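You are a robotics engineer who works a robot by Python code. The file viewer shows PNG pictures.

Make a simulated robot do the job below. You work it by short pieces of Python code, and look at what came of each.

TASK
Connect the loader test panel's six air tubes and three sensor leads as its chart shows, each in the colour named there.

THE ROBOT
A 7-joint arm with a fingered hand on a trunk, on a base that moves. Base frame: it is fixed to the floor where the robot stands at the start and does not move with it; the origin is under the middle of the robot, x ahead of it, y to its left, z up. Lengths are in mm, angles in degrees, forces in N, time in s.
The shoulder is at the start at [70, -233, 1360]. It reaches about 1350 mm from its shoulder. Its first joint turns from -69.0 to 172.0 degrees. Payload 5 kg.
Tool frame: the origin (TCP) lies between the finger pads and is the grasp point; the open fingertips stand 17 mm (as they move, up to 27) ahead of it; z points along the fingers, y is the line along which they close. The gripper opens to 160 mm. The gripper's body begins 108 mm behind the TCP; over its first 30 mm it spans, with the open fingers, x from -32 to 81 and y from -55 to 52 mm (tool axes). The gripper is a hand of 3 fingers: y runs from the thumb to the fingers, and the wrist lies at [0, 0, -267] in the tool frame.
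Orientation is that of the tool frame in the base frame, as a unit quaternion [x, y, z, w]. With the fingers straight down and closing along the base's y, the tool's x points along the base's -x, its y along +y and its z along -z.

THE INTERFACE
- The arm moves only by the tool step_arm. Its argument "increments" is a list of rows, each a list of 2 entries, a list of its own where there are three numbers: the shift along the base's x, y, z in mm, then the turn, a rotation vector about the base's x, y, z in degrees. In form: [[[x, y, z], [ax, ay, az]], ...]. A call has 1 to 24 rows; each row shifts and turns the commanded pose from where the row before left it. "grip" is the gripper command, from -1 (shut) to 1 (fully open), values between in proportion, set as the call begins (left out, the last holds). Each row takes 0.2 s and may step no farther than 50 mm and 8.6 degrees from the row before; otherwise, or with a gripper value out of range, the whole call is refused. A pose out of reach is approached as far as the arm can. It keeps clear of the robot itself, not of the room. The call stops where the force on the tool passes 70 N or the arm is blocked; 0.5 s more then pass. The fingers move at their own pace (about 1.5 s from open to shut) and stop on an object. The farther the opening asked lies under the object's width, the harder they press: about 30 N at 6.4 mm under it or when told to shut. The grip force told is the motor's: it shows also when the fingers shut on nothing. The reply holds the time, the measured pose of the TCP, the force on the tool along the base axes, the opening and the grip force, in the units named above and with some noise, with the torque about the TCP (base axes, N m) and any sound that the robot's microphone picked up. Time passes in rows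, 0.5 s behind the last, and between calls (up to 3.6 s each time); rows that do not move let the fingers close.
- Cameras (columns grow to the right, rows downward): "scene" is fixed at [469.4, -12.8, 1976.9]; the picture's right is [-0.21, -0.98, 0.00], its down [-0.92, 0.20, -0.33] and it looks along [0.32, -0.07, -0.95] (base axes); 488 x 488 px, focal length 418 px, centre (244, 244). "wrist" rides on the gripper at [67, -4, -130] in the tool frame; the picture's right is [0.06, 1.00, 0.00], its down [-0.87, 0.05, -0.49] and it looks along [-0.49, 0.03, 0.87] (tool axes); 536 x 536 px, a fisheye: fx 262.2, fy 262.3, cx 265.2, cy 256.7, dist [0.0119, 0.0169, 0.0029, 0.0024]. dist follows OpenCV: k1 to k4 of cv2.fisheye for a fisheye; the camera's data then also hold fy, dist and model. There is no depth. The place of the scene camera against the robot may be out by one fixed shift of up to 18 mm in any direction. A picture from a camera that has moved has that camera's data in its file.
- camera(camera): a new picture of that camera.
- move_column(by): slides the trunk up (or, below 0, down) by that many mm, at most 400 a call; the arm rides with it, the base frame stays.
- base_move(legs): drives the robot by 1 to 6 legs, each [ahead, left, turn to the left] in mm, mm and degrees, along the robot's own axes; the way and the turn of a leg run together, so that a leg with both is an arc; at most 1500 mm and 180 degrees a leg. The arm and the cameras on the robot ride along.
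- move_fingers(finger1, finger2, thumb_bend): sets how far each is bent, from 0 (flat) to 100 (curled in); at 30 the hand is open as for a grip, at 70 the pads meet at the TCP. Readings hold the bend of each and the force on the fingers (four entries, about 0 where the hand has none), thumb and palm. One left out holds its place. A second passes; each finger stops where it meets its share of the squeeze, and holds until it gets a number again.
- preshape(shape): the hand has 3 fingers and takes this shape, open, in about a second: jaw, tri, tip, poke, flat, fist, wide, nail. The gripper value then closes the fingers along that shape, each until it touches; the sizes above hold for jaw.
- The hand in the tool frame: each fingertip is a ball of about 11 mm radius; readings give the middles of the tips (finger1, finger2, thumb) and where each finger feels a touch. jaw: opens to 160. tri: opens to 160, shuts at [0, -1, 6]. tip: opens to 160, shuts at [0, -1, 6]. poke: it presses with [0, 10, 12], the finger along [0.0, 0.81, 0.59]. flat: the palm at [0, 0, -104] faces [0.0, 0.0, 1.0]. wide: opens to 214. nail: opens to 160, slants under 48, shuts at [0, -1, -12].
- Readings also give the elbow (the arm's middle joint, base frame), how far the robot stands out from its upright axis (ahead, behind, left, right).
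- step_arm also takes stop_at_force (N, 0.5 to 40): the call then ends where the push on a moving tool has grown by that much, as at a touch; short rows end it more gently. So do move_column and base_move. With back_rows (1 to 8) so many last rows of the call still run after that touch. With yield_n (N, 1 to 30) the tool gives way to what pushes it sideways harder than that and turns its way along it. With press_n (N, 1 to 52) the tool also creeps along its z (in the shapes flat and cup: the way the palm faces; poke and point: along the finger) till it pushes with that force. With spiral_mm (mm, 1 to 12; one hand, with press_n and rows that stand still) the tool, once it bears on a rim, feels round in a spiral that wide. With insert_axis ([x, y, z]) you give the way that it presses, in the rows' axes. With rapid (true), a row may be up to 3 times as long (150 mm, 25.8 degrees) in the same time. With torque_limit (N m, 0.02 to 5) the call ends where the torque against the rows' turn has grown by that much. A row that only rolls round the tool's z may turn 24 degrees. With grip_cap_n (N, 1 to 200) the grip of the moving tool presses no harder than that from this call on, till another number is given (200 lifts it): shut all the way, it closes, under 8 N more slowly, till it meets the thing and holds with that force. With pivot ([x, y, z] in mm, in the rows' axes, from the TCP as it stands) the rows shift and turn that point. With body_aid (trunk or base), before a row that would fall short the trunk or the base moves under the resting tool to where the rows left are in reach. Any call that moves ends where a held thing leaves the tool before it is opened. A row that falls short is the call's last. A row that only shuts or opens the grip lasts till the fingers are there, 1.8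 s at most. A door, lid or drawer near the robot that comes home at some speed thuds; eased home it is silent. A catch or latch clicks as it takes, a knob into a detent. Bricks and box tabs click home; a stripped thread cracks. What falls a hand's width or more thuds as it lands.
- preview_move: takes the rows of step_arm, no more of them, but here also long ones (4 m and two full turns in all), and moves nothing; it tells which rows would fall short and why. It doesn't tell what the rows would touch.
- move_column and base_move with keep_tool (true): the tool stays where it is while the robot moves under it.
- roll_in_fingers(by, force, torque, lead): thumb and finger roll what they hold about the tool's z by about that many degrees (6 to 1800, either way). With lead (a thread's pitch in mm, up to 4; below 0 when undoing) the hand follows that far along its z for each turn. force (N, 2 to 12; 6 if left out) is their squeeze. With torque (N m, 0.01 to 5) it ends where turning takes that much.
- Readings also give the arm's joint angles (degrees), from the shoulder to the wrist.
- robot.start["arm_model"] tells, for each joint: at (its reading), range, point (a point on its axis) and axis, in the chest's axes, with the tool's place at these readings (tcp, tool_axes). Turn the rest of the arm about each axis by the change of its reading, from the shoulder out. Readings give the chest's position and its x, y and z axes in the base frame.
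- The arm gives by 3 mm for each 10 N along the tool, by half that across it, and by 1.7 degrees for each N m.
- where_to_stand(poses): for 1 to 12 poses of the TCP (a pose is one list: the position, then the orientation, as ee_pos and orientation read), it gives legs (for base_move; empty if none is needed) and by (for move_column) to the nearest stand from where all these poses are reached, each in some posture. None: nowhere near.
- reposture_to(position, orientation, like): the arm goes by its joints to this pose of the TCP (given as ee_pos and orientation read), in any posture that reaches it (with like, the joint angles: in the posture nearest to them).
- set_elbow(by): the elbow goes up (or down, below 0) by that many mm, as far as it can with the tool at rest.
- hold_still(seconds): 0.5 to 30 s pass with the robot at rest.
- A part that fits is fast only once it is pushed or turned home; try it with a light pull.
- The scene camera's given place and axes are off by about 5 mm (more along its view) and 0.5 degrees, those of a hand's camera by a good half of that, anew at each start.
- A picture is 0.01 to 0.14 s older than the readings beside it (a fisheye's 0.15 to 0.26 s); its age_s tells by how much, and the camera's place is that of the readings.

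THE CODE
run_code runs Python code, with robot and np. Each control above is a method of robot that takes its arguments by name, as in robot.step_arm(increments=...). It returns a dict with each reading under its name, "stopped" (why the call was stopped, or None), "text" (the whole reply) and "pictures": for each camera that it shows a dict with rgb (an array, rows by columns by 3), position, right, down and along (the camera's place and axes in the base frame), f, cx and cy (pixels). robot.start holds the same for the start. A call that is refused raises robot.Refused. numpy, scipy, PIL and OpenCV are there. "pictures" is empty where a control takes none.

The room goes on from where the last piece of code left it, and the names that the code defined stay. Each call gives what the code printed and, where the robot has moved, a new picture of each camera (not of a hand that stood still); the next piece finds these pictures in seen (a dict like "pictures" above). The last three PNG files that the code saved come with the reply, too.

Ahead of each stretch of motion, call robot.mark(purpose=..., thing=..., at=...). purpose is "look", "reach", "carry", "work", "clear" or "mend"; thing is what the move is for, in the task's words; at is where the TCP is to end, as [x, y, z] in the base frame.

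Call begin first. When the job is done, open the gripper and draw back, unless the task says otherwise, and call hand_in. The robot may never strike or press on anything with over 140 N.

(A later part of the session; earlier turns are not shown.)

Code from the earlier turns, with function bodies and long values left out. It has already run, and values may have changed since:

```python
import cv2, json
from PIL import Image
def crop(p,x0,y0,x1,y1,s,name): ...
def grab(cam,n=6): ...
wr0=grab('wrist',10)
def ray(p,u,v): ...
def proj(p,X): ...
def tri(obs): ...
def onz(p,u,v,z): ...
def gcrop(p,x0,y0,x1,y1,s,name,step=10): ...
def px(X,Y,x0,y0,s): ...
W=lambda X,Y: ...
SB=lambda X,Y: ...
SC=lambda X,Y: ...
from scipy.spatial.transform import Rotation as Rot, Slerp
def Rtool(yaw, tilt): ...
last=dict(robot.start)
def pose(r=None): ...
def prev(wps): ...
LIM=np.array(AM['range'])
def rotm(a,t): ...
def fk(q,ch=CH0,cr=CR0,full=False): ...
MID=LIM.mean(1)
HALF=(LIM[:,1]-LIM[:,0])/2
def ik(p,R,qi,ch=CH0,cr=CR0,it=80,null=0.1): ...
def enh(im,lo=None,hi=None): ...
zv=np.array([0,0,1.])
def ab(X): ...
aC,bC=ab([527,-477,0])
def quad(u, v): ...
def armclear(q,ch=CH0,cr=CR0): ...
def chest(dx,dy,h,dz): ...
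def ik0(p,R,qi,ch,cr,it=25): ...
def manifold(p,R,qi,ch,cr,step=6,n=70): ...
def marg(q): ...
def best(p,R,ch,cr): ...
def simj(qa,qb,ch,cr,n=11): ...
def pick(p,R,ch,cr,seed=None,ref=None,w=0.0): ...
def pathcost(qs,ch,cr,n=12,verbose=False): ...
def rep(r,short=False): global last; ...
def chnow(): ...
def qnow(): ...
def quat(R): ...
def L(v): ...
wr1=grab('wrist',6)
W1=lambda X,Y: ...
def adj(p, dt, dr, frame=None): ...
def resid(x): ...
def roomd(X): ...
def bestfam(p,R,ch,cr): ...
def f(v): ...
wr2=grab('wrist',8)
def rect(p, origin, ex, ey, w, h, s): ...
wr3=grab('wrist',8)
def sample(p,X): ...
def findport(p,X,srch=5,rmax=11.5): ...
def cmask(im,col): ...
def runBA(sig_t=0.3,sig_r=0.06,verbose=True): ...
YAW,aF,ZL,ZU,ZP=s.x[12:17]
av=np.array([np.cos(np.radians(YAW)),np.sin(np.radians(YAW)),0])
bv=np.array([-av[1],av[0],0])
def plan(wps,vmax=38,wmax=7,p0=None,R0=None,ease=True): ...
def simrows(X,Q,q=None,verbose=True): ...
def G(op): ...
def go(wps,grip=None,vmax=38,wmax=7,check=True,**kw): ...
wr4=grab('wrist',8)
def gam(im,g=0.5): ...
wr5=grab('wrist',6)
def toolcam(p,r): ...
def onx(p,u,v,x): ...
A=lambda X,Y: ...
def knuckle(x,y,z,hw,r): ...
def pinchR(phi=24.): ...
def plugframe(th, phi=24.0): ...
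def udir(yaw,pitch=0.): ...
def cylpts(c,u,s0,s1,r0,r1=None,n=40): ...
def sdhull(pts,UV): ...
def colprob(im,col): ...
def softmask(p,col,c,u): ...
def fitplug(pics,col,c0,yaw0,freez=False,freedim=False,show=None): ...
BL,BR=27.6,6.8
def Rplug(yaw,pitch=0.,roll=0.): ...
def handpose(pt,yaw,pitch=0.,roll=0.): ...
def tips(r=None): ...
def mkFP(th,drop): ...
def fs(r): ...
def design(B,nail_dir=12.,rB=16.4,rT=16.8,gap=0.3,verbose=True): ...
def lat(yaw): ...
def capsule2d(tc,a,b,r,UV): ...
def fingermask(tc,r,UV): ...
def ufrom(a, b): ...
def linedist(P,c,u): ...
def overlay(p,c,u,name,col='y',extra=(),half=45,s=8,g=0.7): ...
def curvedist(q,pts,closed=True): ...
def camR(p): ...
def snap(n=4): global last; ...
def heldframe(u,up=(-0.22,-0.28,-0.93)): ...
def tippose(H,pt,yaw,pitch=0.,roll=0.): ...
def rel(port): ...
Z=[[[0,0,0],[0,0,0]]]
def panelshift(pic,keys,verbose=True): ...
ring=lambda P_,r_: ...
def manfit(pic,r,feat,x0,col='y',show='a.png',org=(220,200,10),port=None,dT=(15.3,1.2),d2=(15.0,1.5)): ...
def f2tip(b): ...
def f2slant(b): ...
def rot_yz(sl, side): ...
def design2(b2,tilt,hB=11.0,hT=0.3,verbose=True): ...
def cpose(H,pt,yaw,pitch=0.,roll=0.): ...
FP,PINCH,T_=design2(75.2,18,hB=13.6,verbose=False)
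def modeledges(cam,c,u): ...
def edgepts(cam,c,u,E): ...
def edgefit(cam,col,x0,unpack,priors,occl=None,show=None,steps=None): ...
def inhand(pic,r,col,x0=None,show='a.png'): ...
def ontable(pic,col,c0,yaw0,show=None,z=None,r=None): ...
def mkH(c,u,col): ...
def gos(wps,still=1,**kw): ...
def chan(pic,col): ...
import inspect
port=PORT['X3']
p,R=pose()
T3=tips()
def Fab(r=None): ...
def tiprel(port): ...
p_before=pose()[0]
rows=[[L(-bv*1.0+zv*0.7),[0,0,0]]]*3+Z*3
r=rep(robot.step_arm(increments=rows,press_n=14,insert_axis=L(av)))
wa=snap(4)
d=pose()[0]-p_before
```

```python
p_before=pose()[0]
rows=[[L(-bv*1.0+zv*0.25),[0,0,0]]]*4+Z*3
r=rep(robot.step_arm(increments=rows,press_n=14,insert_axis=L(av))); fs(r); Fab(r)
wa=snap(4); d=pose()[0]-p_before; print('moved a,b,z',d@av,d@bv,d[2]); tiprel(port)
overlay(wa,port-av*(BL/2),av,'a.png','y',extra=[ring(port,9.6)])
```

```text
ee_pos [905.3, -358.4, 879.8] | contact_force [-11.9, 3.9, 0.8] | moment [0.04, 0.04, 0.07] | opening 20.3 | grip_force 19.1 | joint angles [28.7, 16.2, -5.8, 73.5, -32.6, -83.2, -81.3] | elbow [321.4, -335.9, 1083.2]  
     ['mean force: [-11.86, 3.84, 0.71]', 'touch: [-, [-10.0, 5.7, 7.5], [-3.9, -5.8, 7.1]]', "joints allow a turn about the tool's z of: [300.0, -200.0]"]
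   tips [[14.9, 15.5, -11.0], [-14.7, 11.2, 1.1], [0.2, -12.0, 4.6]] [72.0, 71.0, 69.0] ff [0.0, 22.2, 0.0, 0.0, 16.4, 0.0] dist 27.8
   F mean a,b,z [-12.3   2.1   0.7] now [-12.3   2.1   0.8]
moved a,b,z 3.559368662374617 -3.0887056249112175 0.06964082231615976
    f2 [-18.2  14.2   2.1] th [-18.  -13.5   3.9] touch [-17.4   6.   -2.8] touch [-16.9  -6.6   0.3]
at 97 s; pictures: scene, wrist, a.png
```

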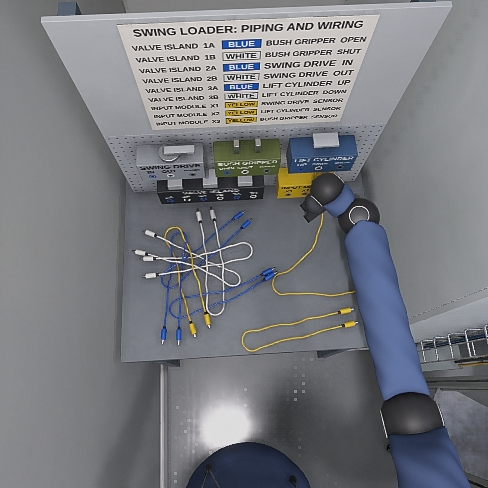

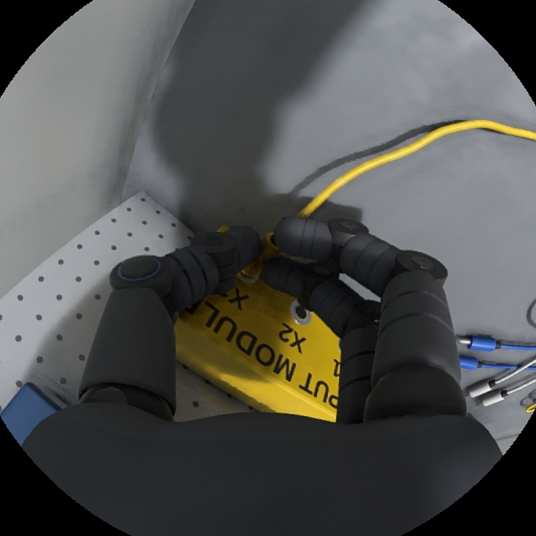

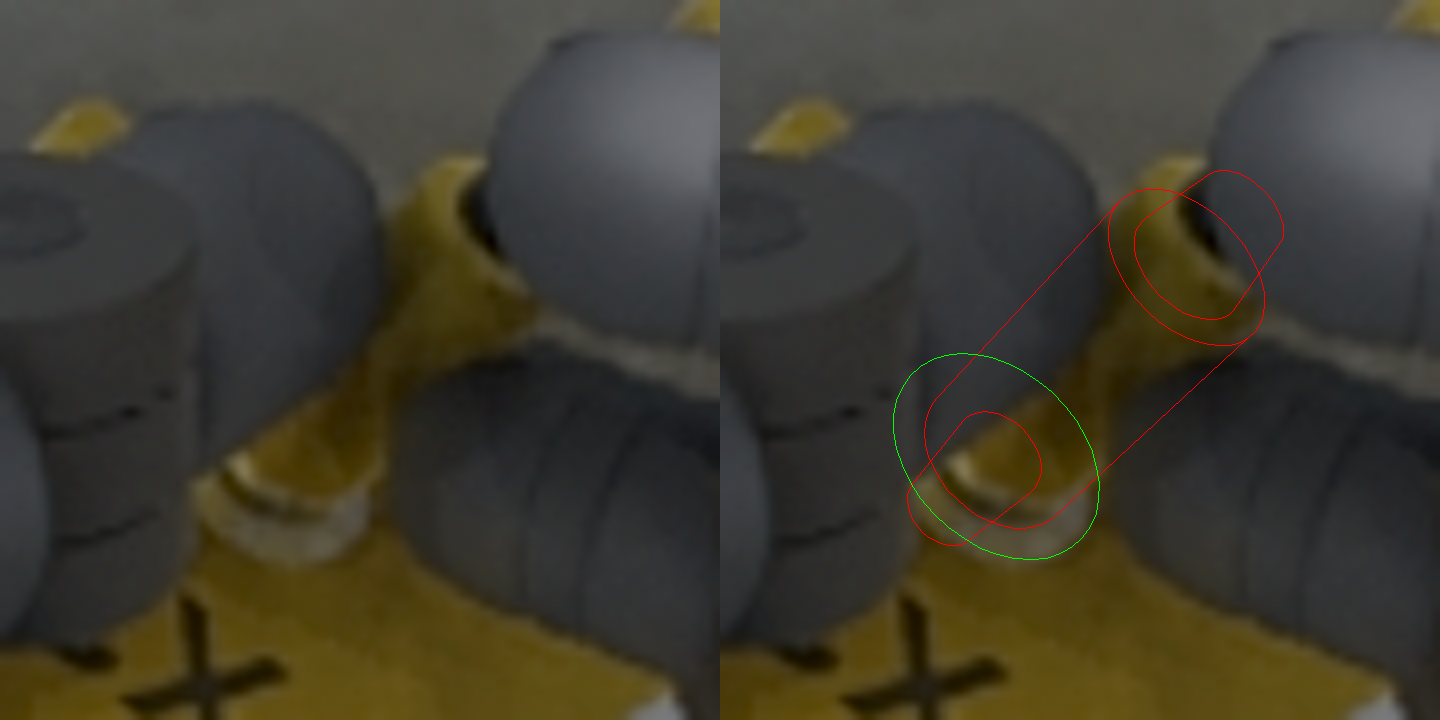

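```python
p_before=pose()[0]
r=rep(robot.step_arm(increments=Z*6,press_n=21,insert_axis=L(av))); fs(r); Fab(r)
wa=snap(6); d=pose()[0]-p_before; print('moved a,b,z',d@av,d@bv,d[2]); tiprel(port)
overlay(wa,port-av*(BL/2),av,'a.png','y',extra=[ring(port,9.6)])
```

```text
ee_pos [909.9, -357.9, 879.8] | contact_force [-17.3, 4.1, 4.7] | moment [0.03, 0.07, 0.09] | opening 19.6 | grip_force 20.7 | joint angles [29.4, 16.3, -6.1, 72.5, -32.5, -82.9, -81.4] | elbow [328.0, -339.6, 1085.1]  
     ['mean force: [-13.36, 3.65, 2.32]', 'touch: [-, [-8.9, 7.7, 7.8], [-4.4, -4.4, 7.1]]', "joints allow a turn about the tool's z of: [310.0, -200.0]", 'heard: snap']
   tips [[14.9, 15.5, -11.0], [-14.7, 11.2, 1.1], [0.1, -11.3, 3.7]] [72.0, 71.0, 69.0] ff [0.0, 23.1, 0.0, 0.0, 18.6, 0.0] dist 27.1
   F mean a,b,z [-13.8   1.7   2.3] now [-17.7   1.5   4.7]
moved a,b,z 3.652423718602938 -0.43443927221852174 0.3748048791567271
    f2 [-14.6  13.8   2.5] th [-14.9 -13.1   4.9] touch [-15.5   6.5  -3.6] touch [-13.5  -5.7   0.3]
at 98 s; pictures: scene, wrist, a.png
```

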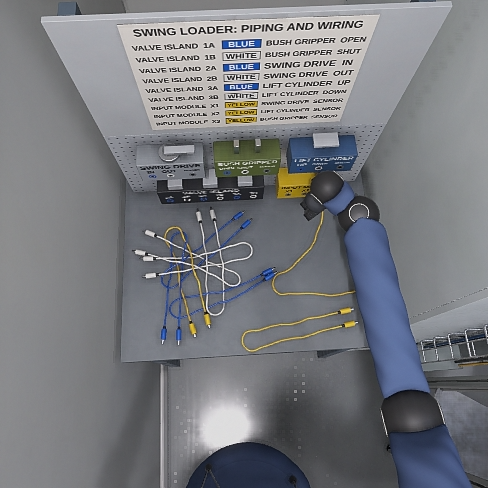

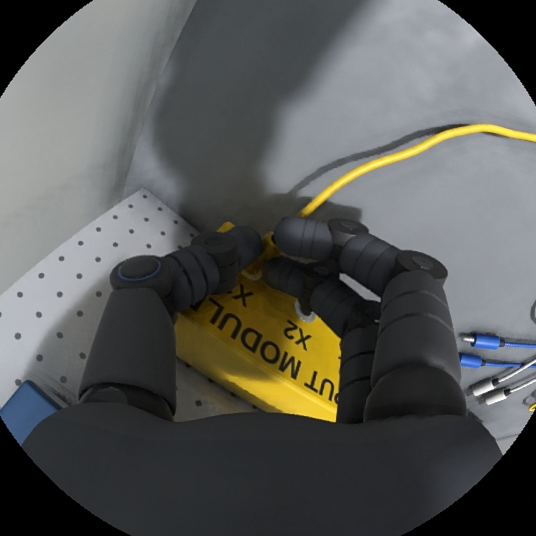

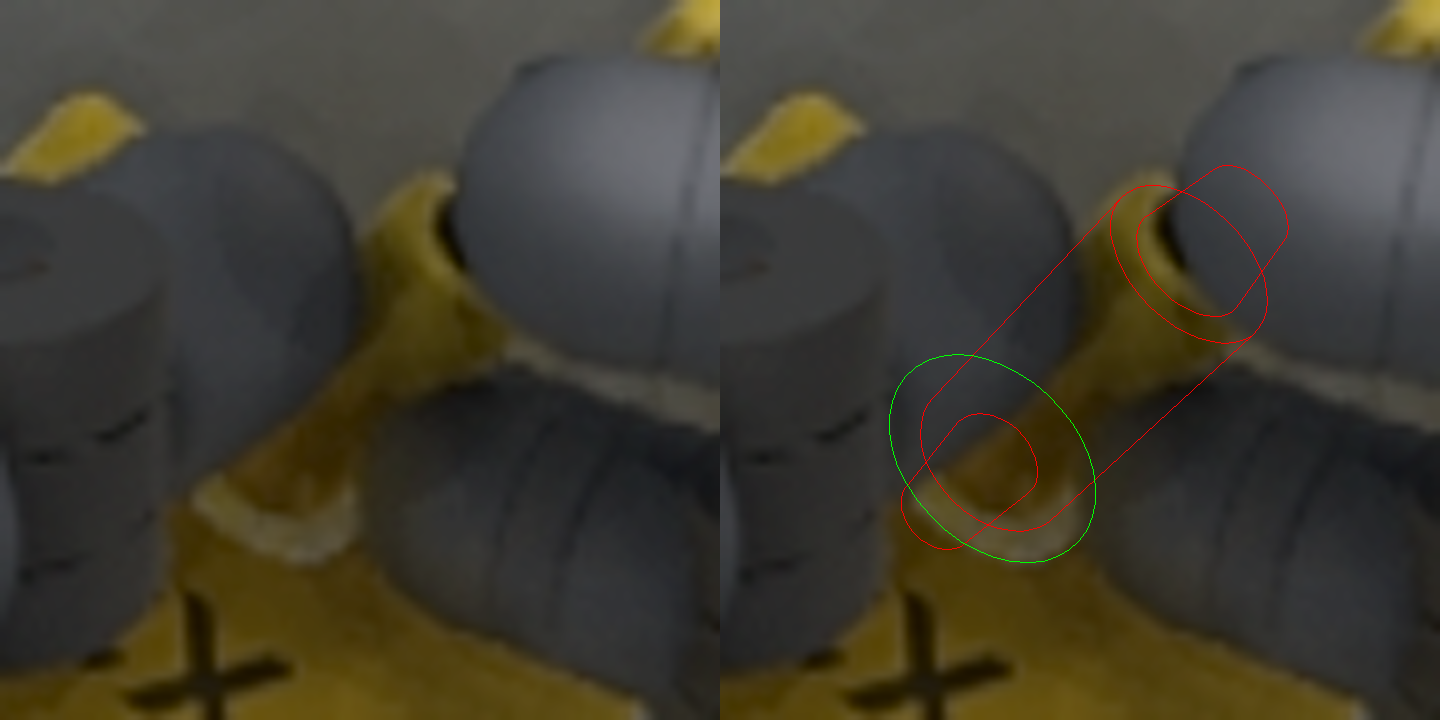

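```python
p_before=pose()[0]
rows=[[L(-av*1.7+bv*0.4),[0,0,0]]]*4+Z*2
r=rep(robot.step_arm(increments=rows)); fs(r); Fab(r)
wa=snap(4); d=pose()[0]-p_before; print('moved a,b,z',d@av,d@bv,d[2]); tiprel(port)
overlay(wa,port-av*(BL/2),av,'a.png','y',extra=[ring(port,9.6)])
```

```text
ee_pos [908.2, -359.1, 880.2] | contact_force [0.4, 0.1, 1.0] | moment [-0.01, 0.0, -0.02] | opening 20.0 | grip_force 21.0 | joint angles [28.9, 16.4, -6.1, 73.4, -32.4, -83.0, -81.0] | elbow [321.8, -337.7, 1086.2]  
     ['mean force: [-0.49, -1.16, 2.09]', 'touch: [-, [-9.9, 6.4, 9.2], [-4.3, -4.9, 7.4]]', "joints allow a turn about the tool's z of: [300.0, -200.0]"]
   tips [[15.6, 14.8, -10.8], [-14.7, 11.2, 1.1], [-0.6, -11.7, 3.4]] [72.0, 71.0, 69.0] ff [0.0, 22.2, 0.0, 0.1, 19.6, 0.1] dist 27.0
   F mean a,b,z [-0.3 -1.2  2.1] now [0.4 0.2 1. ]
moved a,b,z -0.029028554124149977 -0.13151085789928257 1.2401205141542277
    f2 [-14.5  13.6   3.8] th [-14.3 -13.2   6.7] touch [-13.6   5.6  -3. ] touch [-13.3  -6.4   1.4]
at 99 s; pictures: scene, wrist, a.png
```

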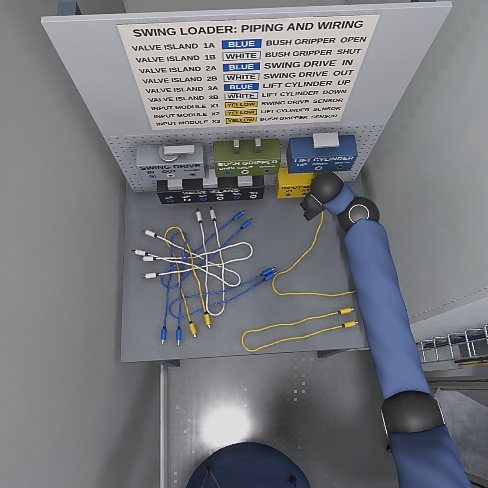

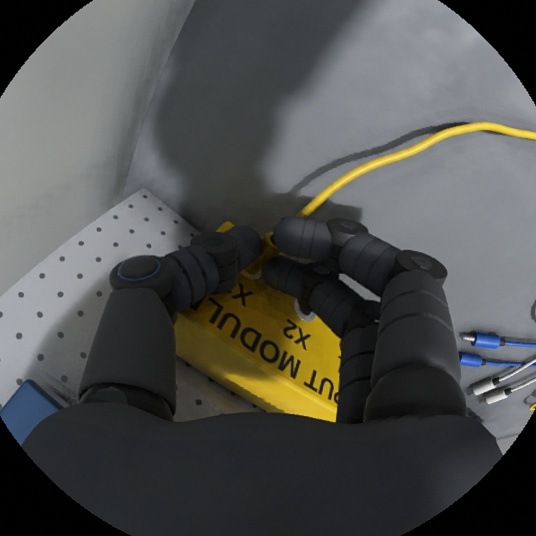

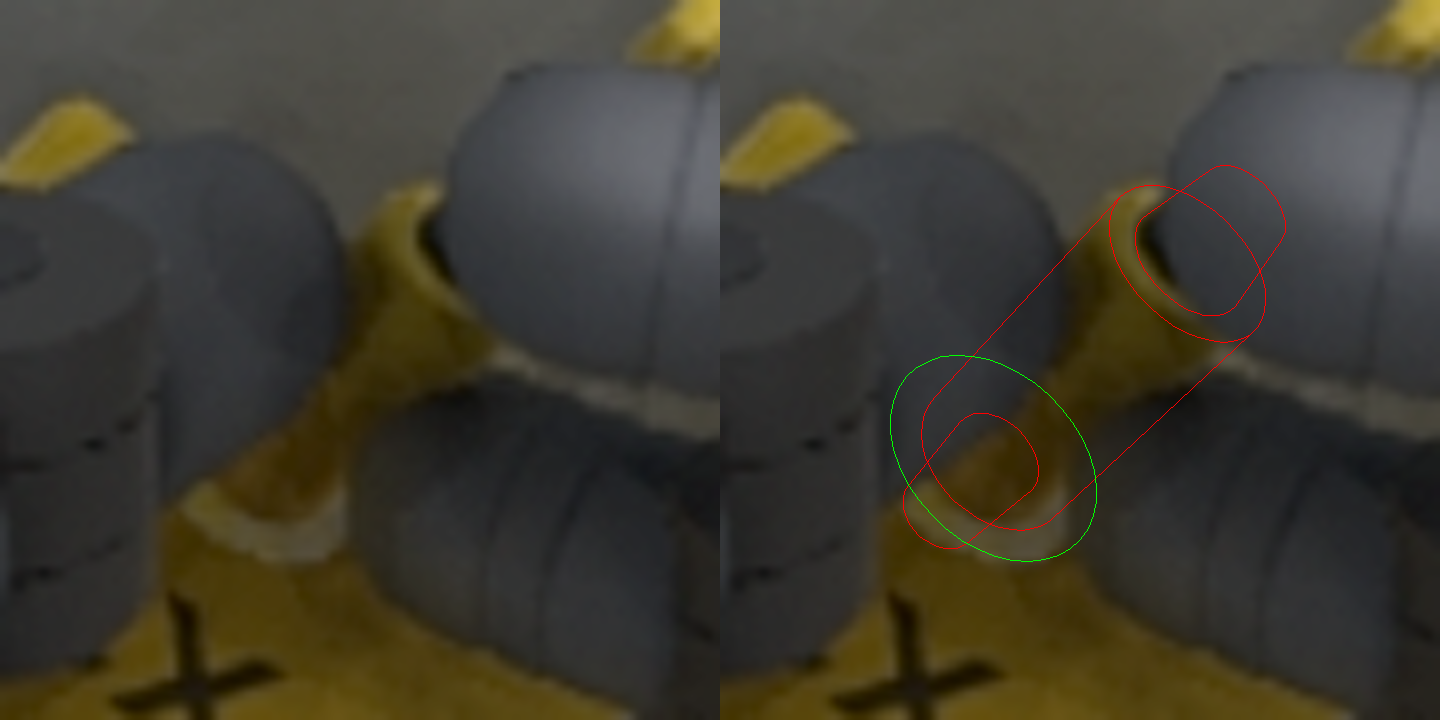

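```python
p_before=pose()[0]
rows=[[L(-av*1.0),[0,0,0]]]*2+Z*2
r=rep(robot.step_arm(increments=rows)); fs(r); Fab(r)
wa=snap(4); d=pose()[0]-p_before; print('moved a,b,z',d@av,d@bv,d[2]); tiprel(port)
overlay(wa,port-av*(BL/2),av,'a.png','y',extra=[ring(port,9.6)])
```

```text
ee_pos [907.3, -357.4, 880.3] | contact_force [6.1, -1.6, 1.3] | moment [-0.02, -0.01, -0.07] | opening 20.5 | grip_force 20.8 | joint angles [28.7, 16.4, -6.1, 73.8, -32.4, -83.1, -80.8] | elbow [321.9, -335.3, 1085.2]  
     ['mean force: [5.27, -1.63, 1.57]', 'touch: [-, [-9.4, 5.3, 9.9], [-3.8, -4.5, 6.8]]', "joints allow a turn about the tool's z of: [300.0, -200.0]"]
   tips [[15.6, 14.8, -10.8], [-15.3, 10.0, 0.9], [0.4, -12.4, 4.4]] [72.0, 71.0, 69.0] ff [0.0, 22.0, 0.1, 0.1, 19.2, 0.0] dist 27.6
   F mean a,b,z [ 5.5 -0.8  1.6] now [ 6.3 -0.7  1.3]
moved a,b,z -2.214970952057972 2.3682231668631597 -0.05012869245388174
    f2 [-15.7  15.4   4.4] th [-16.7 -12.1   5.8] touch [-15.4   6.7  -3.4] touch [-16.3  -3.8   1.7]
at 100 s; pictures: scene, wrist, a.png
```

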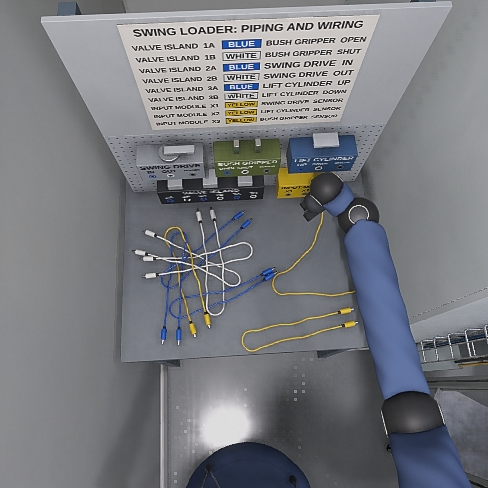

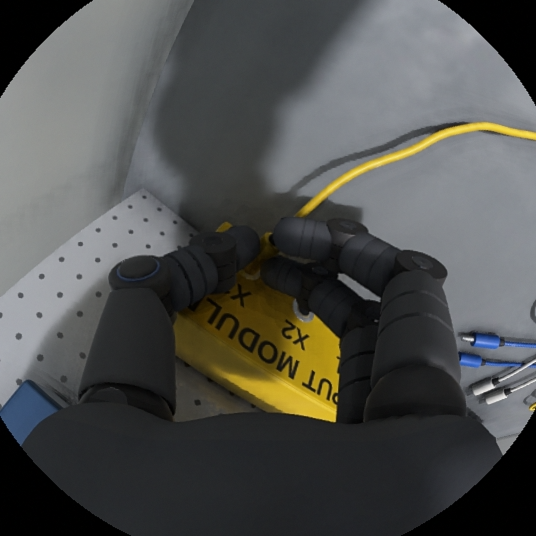

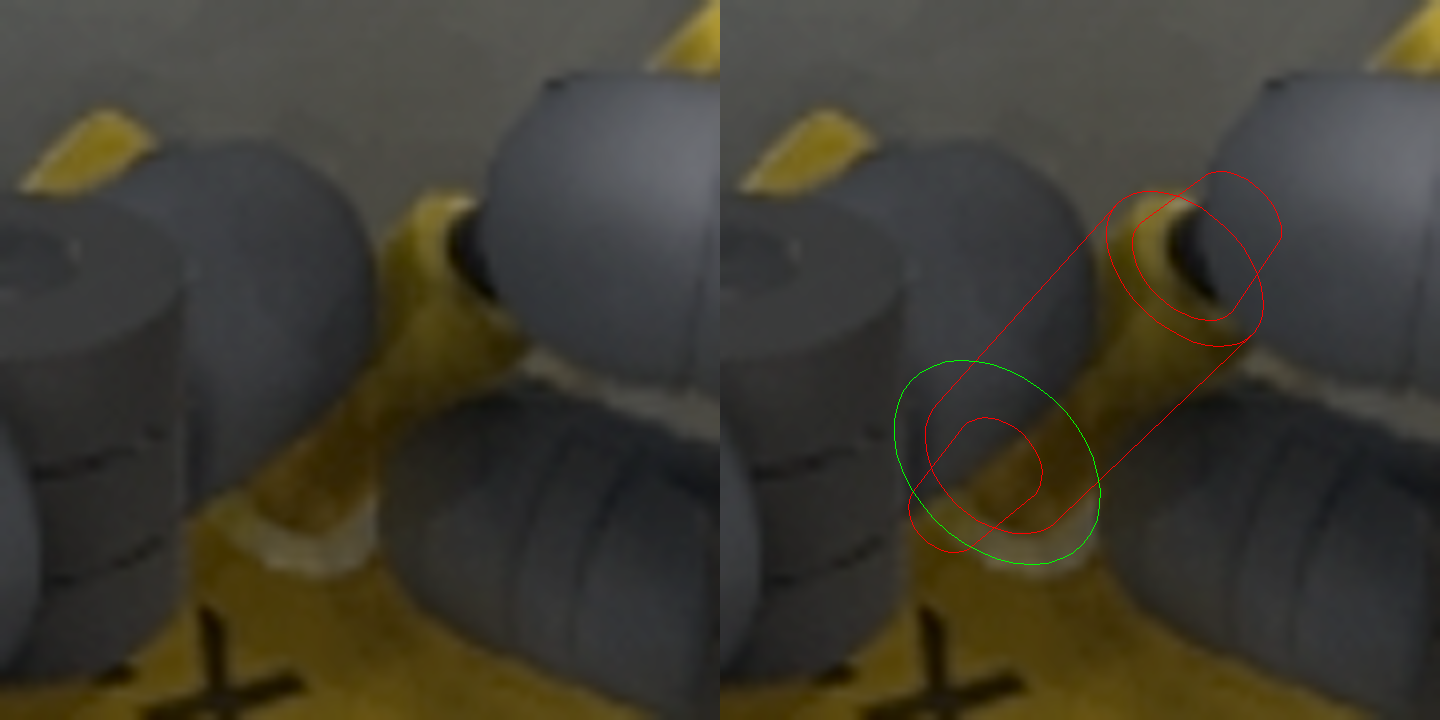

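```python
robot.mark(purpose='clear',thing='yellow sensor lead plug in INPUT MODULE X3',at=L(pose()[0]-av*30+zv*40))
r=rep(robot.move_fingers(thumb_bend=58.5,finger2=68)); fs(r); Fab(r)
wa=snap(4); tiprel(port) if 'touch' in last else None
overlay(wa,port-av*(BL/2),av,'a.png','y',extra=[ring(port,9.6)])
DONE={'X3':'y4'}
ch,cr=chnow()
for nm_,(c_,yw) in {'y2':((592,-344,827),-89),'y3':((630,-430,827),-90)}.items():
    g=np.array(c_)-udir(yw)*7.5+lat(yw)*2; p_,R_=handpose(g,yw+1)
    for dx,dy,dz in [(0,0,0),(-100,0,0),(-200,0,0),(0,100,0),(-100,100,0),(0,0,-100)]:
        print(nm_,dx,dy,dz,bestfam(p_,R_,ch+[dx,dy,dz],cr))
```

```text
ee_pos [902.2, -354.4, 879.2] | contact_force [-14.9, 6.0, 1.4] | moment [-0.05, -0.03, -0.3] | opening 39.2 | grip_force 7.5 | joint angles [28.5, 16.2, -6.2, 73.9, -32.3, -83.5, -80.6] | elbow [318.6, -339.0, 1082.6]  
     ['mean force: [-3.34, 1.7, 0.75]', 'touch: [-, -, [-6.8, -39.4, 18.5]]']
   tips [[15.6, 14.8, -10.8], [-14.5, 15.1, 6.6], [0.4, -34.3, 6.2]] [72.0, 68.0, 60.0] ff [0.0, 0.0, 0.0, 0.1, 15.0, 0.0] dist 51.6
   F mean a,b,z [-3.6  1.2  0.8] now [-15.6   3.7   1.4]
    f2 [-22.6  20.1  -3.8] th [-11.4 -28.3  10.2] touch [  0.8 -30.8   1.7]
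y2 0 0 0 [([91.0, -22.0, 147.0, 96.0, 20.0, 14.0, 166.0], 0, 164), ([92.0, 25.0, -148.0, 93.0, -54.0, 2.0, 125.0], -1, 0)]
y2 -100 0 0 [([19.0, 14.0, -12.0, 83.0, 0.0, -113.0, -26.0], 2, 150), ([85.0, 26.0, -134.0, 76.0, -65.0, 4.0, 112.0], 13, 37)]
y2 -200 0 0 [([30.0, 12.0, -13.0, 66.0, -3.0, -107.0, -24.0], 8, 154), ([81.0, 19.0, -131.0, 54.0, -69.0, 10.0, 99.0], 15, 133)]
y2 0 100 0 [([89.0, -15.0, 141.0, 93.0, 24.0, 12.0, 161.0], 6, 164), ([74.0, 45.0, -112.0, 87.0, -77.0, -15.0, 105.0], 7, 15)]
y2 -100 100 0 [([87.0, -13.0, 138.0, 79.0, 27.0, 22.0, 166.0], 6, 164), ([82.0, 34.0, -129.0, 73.0, -68.0, -0.0, 102.0], 16, 86)]
y2 0 0 -100 [([101.0, -24.0, 146.0, 104.0, 23.0, 15.0, 163.0], -1, 164), ([102.0, 26.0, -151.0, 101.0, -55.0, 6.0, 128.0], -4, -9)]
y3 0 0 0 [([88.0, -16.0, 139.0, 88.0, 27.0, 16.0, 166.0], 6, 105), ([94.0, 26.0, -156.0, 86.0, -48.0, 8.0, 120.0], -9, -12)]
y3 -100 0 0 [([23.0, 17.0, -8.0, 75.0, 1.0, -109.0, -31.0], 6, 80), ([84.0, 28.0, -137.0, 67.0, -64.0, 8.0, 103.0], 10, 26)]
y3 -200 0 0 [([43.0, 12.0, -25.0, 40.0, 67.0, -99.0, -90.0], 16, 105), ([77.0, 18.0, -132.0, 39.0, -70.0, 15.0, 88.0], 14, 105)]
y3 0 100 0 [([86.0, -9.0, 135.0, 84.0, 28.0, 16.0, 161.0], 11, 105), ([85.0, 42.0, -135.0, 80.0, -63.0, -2.0, 101.0], 12, 0)]
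y3 -100 100 0 [([24.0, 21.0, -4.0, 71.0, 4.0, -105.0, -40.0], 10, 103), ([81.0, 35.0, -130.0, 61.0, -66.0, 4.0, 92.0], 17, 65)]
y3 0 0 -100 [([98.0, -17.0, 142.0, 97.0, 24.0, 18.0, 160.0], 5, 105), ([103.0, 29.0, -155.0, 94.0, -53.0, 9.0, 119.0], -8, -41)]
at 102 s; pictures: scene, wrist, a.png
```

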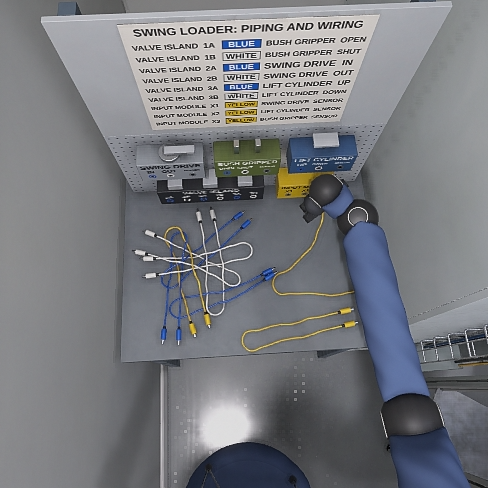

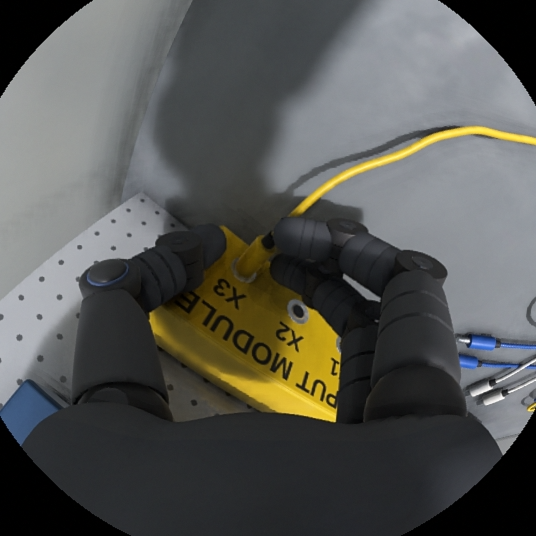

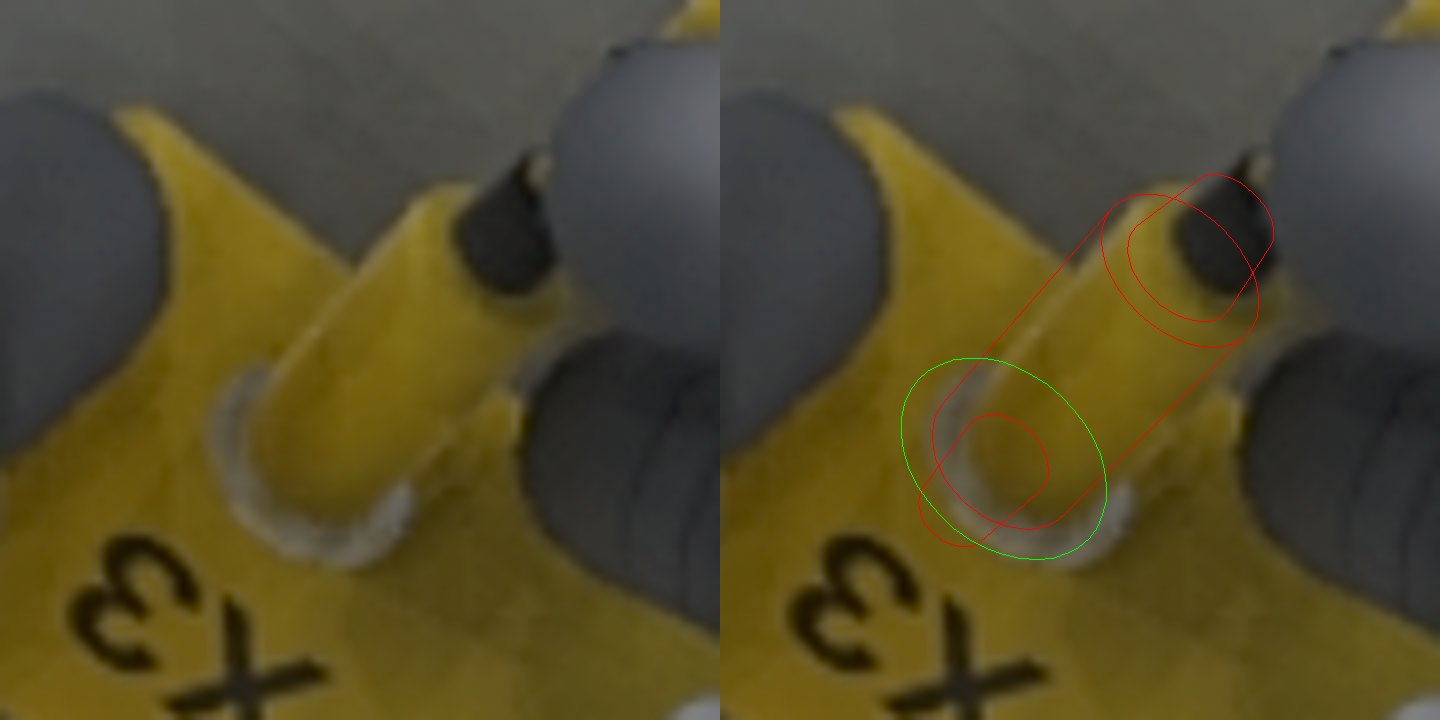

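```python
print(LIM, MID, HALF)
def chest_for(da,db=0,dh=0):
    ch,cr=chnow(); bx,by,bh=last['robot x, y, heading']; B0=np.array([bx,by,0.])
    Rz=Rot.from_euler('z',dh,degrees=True).as_matrix()
    return B0+Rz@(ch-B0)+av*da+bv*db, Rz@cr
def track(q,pA,RA,pB,RB,ch,cr,yawA,yawB,n=24):
    mm=1e9
    for t in np.linspace(0,1,n)[1:]:
        R_=Rplug(yawA+(yawB-yawA)*t)@FP.T; p_=pA+(pB-pA)*t+zv*60*np.sin(np.pi*t)
        q,e,_=ik0(p_,R_,q,ch,cr); mm=min(mm,marg(q) if e<1 else -99)
    return q,mm
PLN={'y2':((592,-344),-89),'y3':((630,-430),-90),'b2':((741,-159),-74),'b4':((930,-112),-62),'w2':((953,3),2),'w3':((927,153),59),'w6':((800,168),85),'b5':((629,156),165),'b5r':((629,156),165-360),'y6':((646,32),-177),'y6r':((646,32),183)}
p0_,R0_=pose()
for da,dh in [(0,0),(-100,0),(-150,0),(-200,0),(-300,0),(-200,30),(-300,30)]:
    ch,cr=chest_for(da,0,dh); qs_,e,_=ik0(p0_,R0_,qnow(),ch,cr,80)
    print('da',da,'dh',dh,'X3 q',qs_.round(0),round(e))
    o=''
    for k,(c_,yw) in PLN.items():
        g=np.r_[c_,827]-udir(yw)*7.5; p_,R_=handpose(g,yw)
        q,mm=track(qs_,p0_,R0_,p_,R_,ch,cr,YAW,yw)
        o+=' %s:%d(J6 %d,c%d)'%(k,marg(q),q[5],armclear(q,ch,cr))
    print('    ',o)
Image.fromarray(np.hstack([wr0['rgb'],wr1['rgb']])).save('a.png')
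print(wr0['position'],wr0['along'],wr1['position'],wr1['along'])
```

```text
[[ -66.  170.]
 [ -23.  147.]
 [-147.  147.]
 [   2.  144.]
 [ -84.   84.]
 [-115.  115.]
 [-172.  172.]] [52. 62.  0. 73.  0.  0.  0.] [118.  85. 147.  71.  84. 115. 172.]
da 0 dh 0 X3 q [ 29.  16.  -6.  73. -32. -83. -81.] 0
      y2:-1(J6 -116,c145) y3:2(J6 -112,c76) b2:3(J6 -111,c142) b4:21(J6 -93,c-12) w2:26(J6 -79,c75) w3:23(J6 -62,c91) w6:21(J6 -68,c124) b5:-17(J6 -132,c103) b5r:-2(J6 -117,c93) y6:-7(J6 -122,c163) y6r:-29(J6 -144,c128)
da -100 dh 0 X3 q [ 42.  17. -14.  52. -28. -73. -83.] 0
      y2:2(J6 -112,c156) y3:6(J6 -108,c86) b2:10(J6 -104,c142) b4:1(J6 -75,c26) w2:20(J6 -66,c75) w3:19(J6 -50,c91) w6:24(J6 -56,c124) b5:-15(J6 -58,c134) b5r:1(J6 -113,c73) y6:-3(J6 -118,c163) y6r:-18(J6 -54,c109)
da -150 dh 0 X3 q [ 50.  16. -19.  38. -25. -66. -85.] 0
      y2:4(J6 -110,c162) y3:9(J6 -105,c93) b2:15(J6 -99,c142) b4:-3(J6 -72,c70) w2:7(J6 -55,c86) w3:5(J6 -43,c91) w6:24(J6 -49,c124) b5:-6(J6 -44,c134) b5r:5(J6 -103,c63) y6:4(J6 -110,c161) y6r:-4(J6 -40,c125)
da -200 dh 0 X3 q [  66.    8.  -11.    3.    0.  -51. -114.] 3
      y2:-48(J6 -40,c163) y3:-36(J6 -47,c103) b2:-7(J6 -67,c142) b4:-9(J6 -70,c116) w2:-6(J6 -48,c133) w3:3(J6 -58,c103) w6:-23(J6 -25,c124) b5:-2(J6 -43,c134) b5r:5(J6 -97,c106) y6:0(J6 -76,c161) y6r:-1(J6 -74,c163)
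da -300 dh 0 X3 q [  62.   10.  -12.   17.   -0.  -60. -114.] 112
      y2:-25(J6 -60,c163) y3:4(J6 -78,c104) b2:-14(J6 -69,c192) b4:-14(J6 -68,c204) w2:-14(J6 -46,c162) w3:-14(J6 -39,c123) w6:-17(J6 -41,c135) b5:2(J6 -79,c135) b5r:7(J6 -93,c143) y6:-14(J6 -77,c189) y6r:-10(J6 -78,c187)
da -200 dh 30 X3 q [ 28.  38.  17.  50. -30. -70. -85.] 0
      y2:4(J6 -110,c163) y3:9(J6 -105,c100) b2:10(J6 -104,c142) b4:4(J6 -74,c2) w2:39(J6 -68,c75) w3:41(J6 -54,c91) w6:21(J6 -57,c124) b5:-21(J6 -56,c134) b5r:-3(J6 -118,c75) y6:-5(J6 -120,c163) y6r:-22(J6 -52,c109)
da -300 dh 30 X3 q [  47.   37.   14.   23.   -2.  -61. -117.] 13
      y2:-44(J6 -34,c163) y3:18(J6 -96,c103) b2:25(J6 -89,c142) b4:-7(J6 -69,c76) w2:17(J6 -59,c106) w3:-18(J6 -35,c108) w6:19(J6 -61,c124) b5:0(J6 -77,c134) b5r:2(J6 -85,c52) y6:11(J6 -87,c143) y6r:3(J6 -77,c163)
[ 415.4 -344.8 1285.9] [ 0.49  0.03 -0.87] [ 373.9 -296.  1465.8] [ 0.49  0.03 -0.87]
at 102 s; pictures: a.png
```

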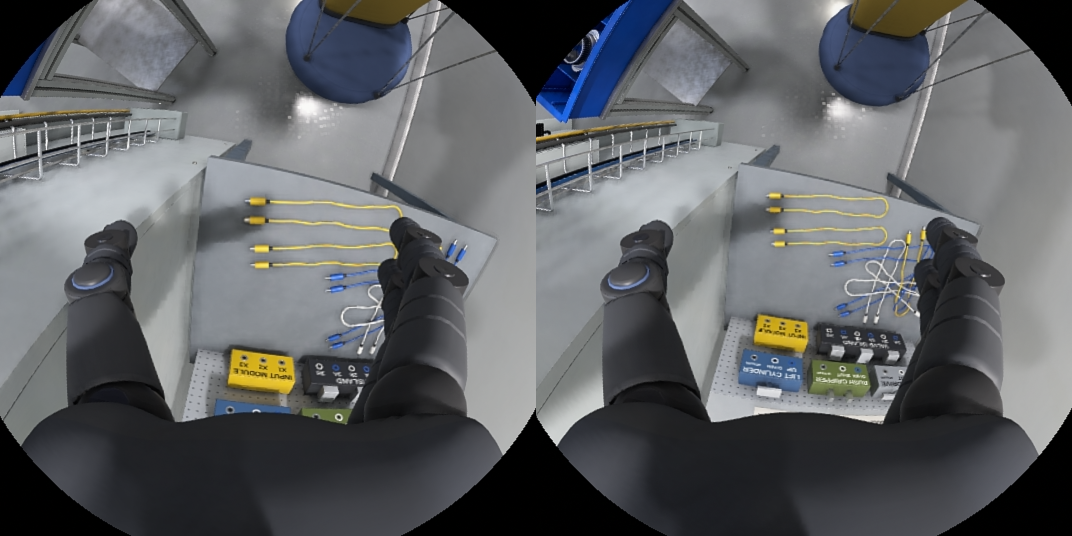

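```python
ims=[]
for p_ in (wr1,wr2,wr3,wr4,wr5):
    im=rect(p_,[700,700,0],[0,-1,0],[-1,0,0],1600,1800,0.25)
    T_px=lambda X:(int((700-X[1])*0.25),int((700-X[0])*0.25))
    cv2.circle(im,T_px([-180,68]),70,(255,0,0),1)
    ims.append(im); print(p_['position'],p_['along'])
Image.fromarray(np.vstack([np.hstack(ims[:3]),np.hstack(ims[3:]+[ims[0]*0])])).save('a.png')
```

```text
[ 373.9 -296.  1465.8] [ 0.49  0.03 -0.87]
[ 514.4 -202.4 1182.4] [ 0.99 -0.13  0.01]
[ 604.7 -197.2 1032.7] [ 0.67 -0.51 -0.54]
[ 679.9 -208.8  970.4] [ 0.07 -0.78 -0.62]
[ 680.3 -208.5  970.4] [ 0.07 -0.78 -0.63]
at 102 s; pictures: a.png
```

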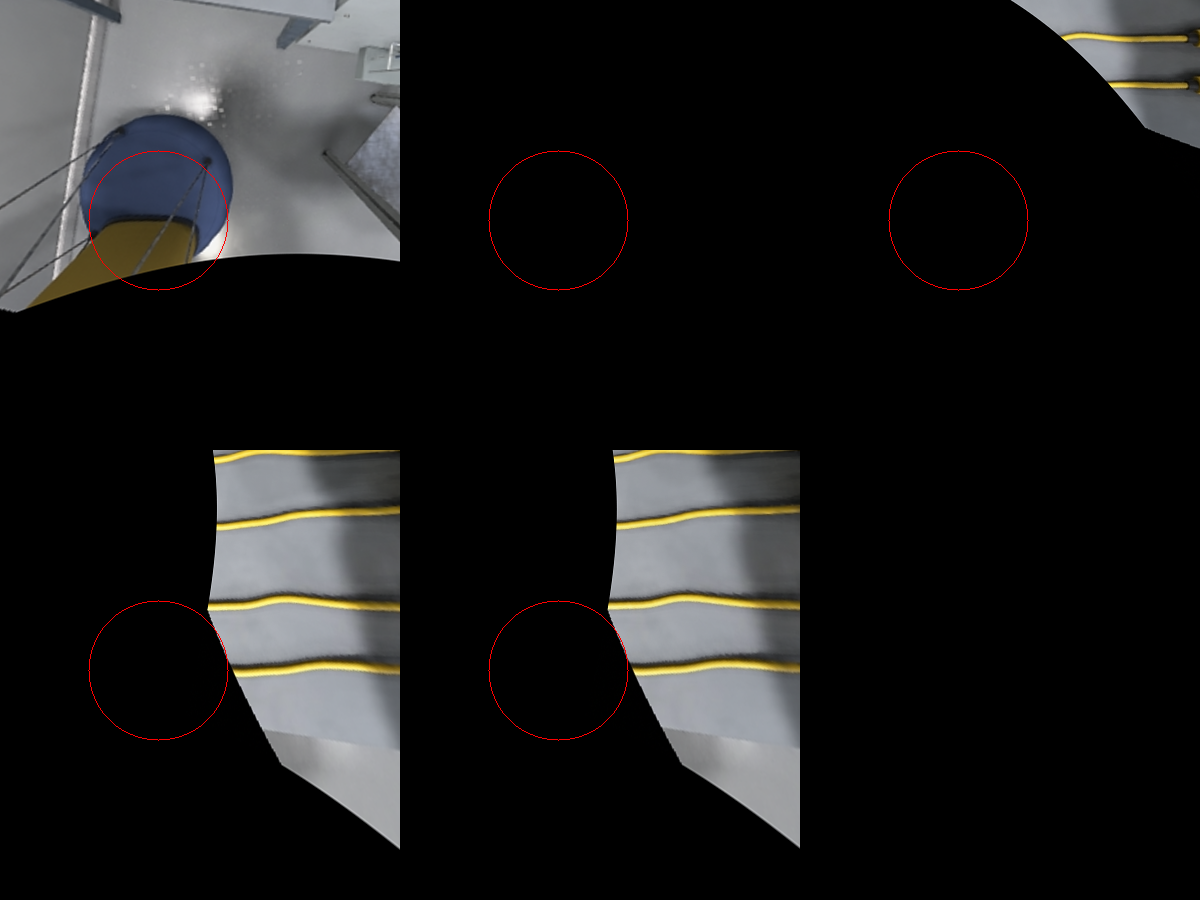

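```python
p,R=pose()
r=gos([(p-av*14+zv*8,R),(p-av*30+zv*55,R)],still=0,vmax=22); fs(r)
c2=np.array([592,-344,827.]); 
robot.mark(purpose='reach',thing='second yellow sensor lead plug',at=L(handpose(c2-udir(-89)*7.5,-88)[0]))
bh=np.radians(last['robot x, y, heading'][2]); d=-av*140
t0_=last['clock']
r=rep(robot.base_move(legs=[[float(d[0]*np.cos(bh)+d[1]*np.sin(bh)),float(-d[0]*np.sin(bh)+d[1]*np.cos(bh)),0.]]))
print(r['robot x, y, heading'],r['clock']-t0_,r['chest position'])
```

```text
sim end q [ 26.  13.   1.  82. -36. -91. -82.] min margin 24 min clear 47 rows 5
ee_pos [877.7, -352.8, 933.9] | contact_force [1.6, -0.1, 0.5] | moment [-0.02, 0.04, -0.03] | opening 41.1 | grip_force 0.0 | joint angles [26.3, 13.1, 0.8, 82.7, -36.7, -91.4, -82.1] | elbow [304.7, -310.0, 1065.9]  
     ["joints allow a turn about the tool's z of: [360.0, -140.0]"]
   tips [[15.6, 14.8, -10.8], [-15.0, 13.9, 6.5], [-0.4, -36.3, 4.9]] [72.0, 68.0, 58.0] ff [0.1, 0.0, 0.1, 0.0, 0.0, 0.0] dist 52.3
ee_pos [739.4, -331.6, 933.5] | contact_force [-0.6, 0.8, -0.3] | moment [-0.03, 0.0, 0.03] | opening 41.1 | grip_force 0.0 | joint angles [26.3, 13.1, 0.8, 82.8, -36.7, -91.5, -82.1] | elbow [167.6, -286.8, 1063.8]  
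[-181.1, 68.2, -0.0] 1.7000000000000028 [-173.6, 64.6, 1539.2]
at 105 s; pictures: scene, wrist
```

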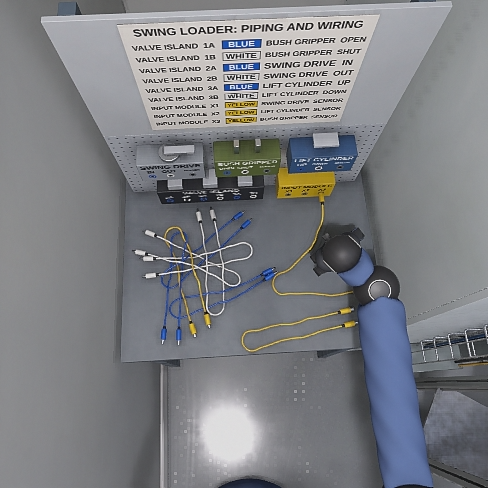

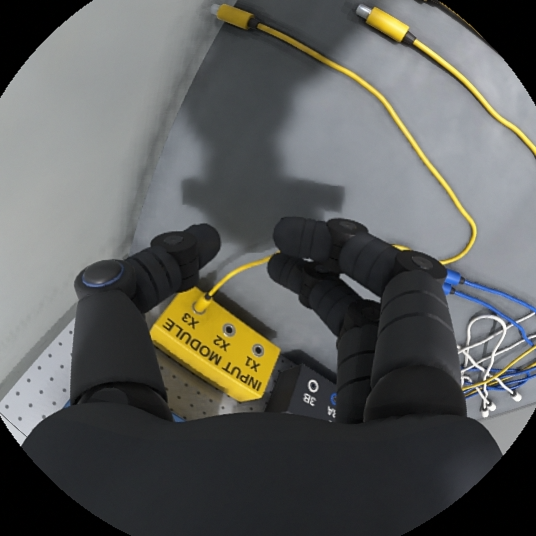

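```python
wa=snap(6)
print(panelshift(wa,['X2','X1','3B']))
for nm_,(u_,v_) in {'y3':(235,15),'y2':(388,24)}.items():
    X=onz(wa,u_,v_,827); print(nm_,X,ab(X))
X=onz(wa,388,24,827); c2,yw2=ontable(wa,'y',X,-89,'b.png')
X=onz(wa,235,15,827); c3,yw3=ontable(wa,'y',X,-90,'c.png'); print(ab(c3),bC)
im=rect(wa,av*1000+bv*100+zv*824,-bv,-av,520,560,1.8); Image.fromarray(gam(im,0.7)).save('a.png')
```

```text
panel shift a,b,z [-1.92  0.9   1.75] sd [0.56 0.18 0.33] ['X2', 'X1', '3B'] cost 4.1
[-1.76  1.18  1.75]
y3 [ 634.82 -452.76  827.  ] (np.float64(694.3686257833288), np.float64(-354.7465899573616))
y2 [ 588.74 -343.59  827.  ] (np.float64(632.7747084296293), np.float64(-253.5226909760153))
ontable [ 588.86 -344.17  -88.48] {'boot': 0, 'front': 17, 'back': 0, 'sil': 26} rms 0.30
ontable [ 635.65 -451.85  -90.35] {'boot': 17, 'front': 17, 'back': 6, 'sil': 26} rms 0.17
(np.float64(695.0540184961393), np.float64(-353.72314495072027)) -394.8971467709545
at 105 s; pictures: b.png, c.png, a.png
```

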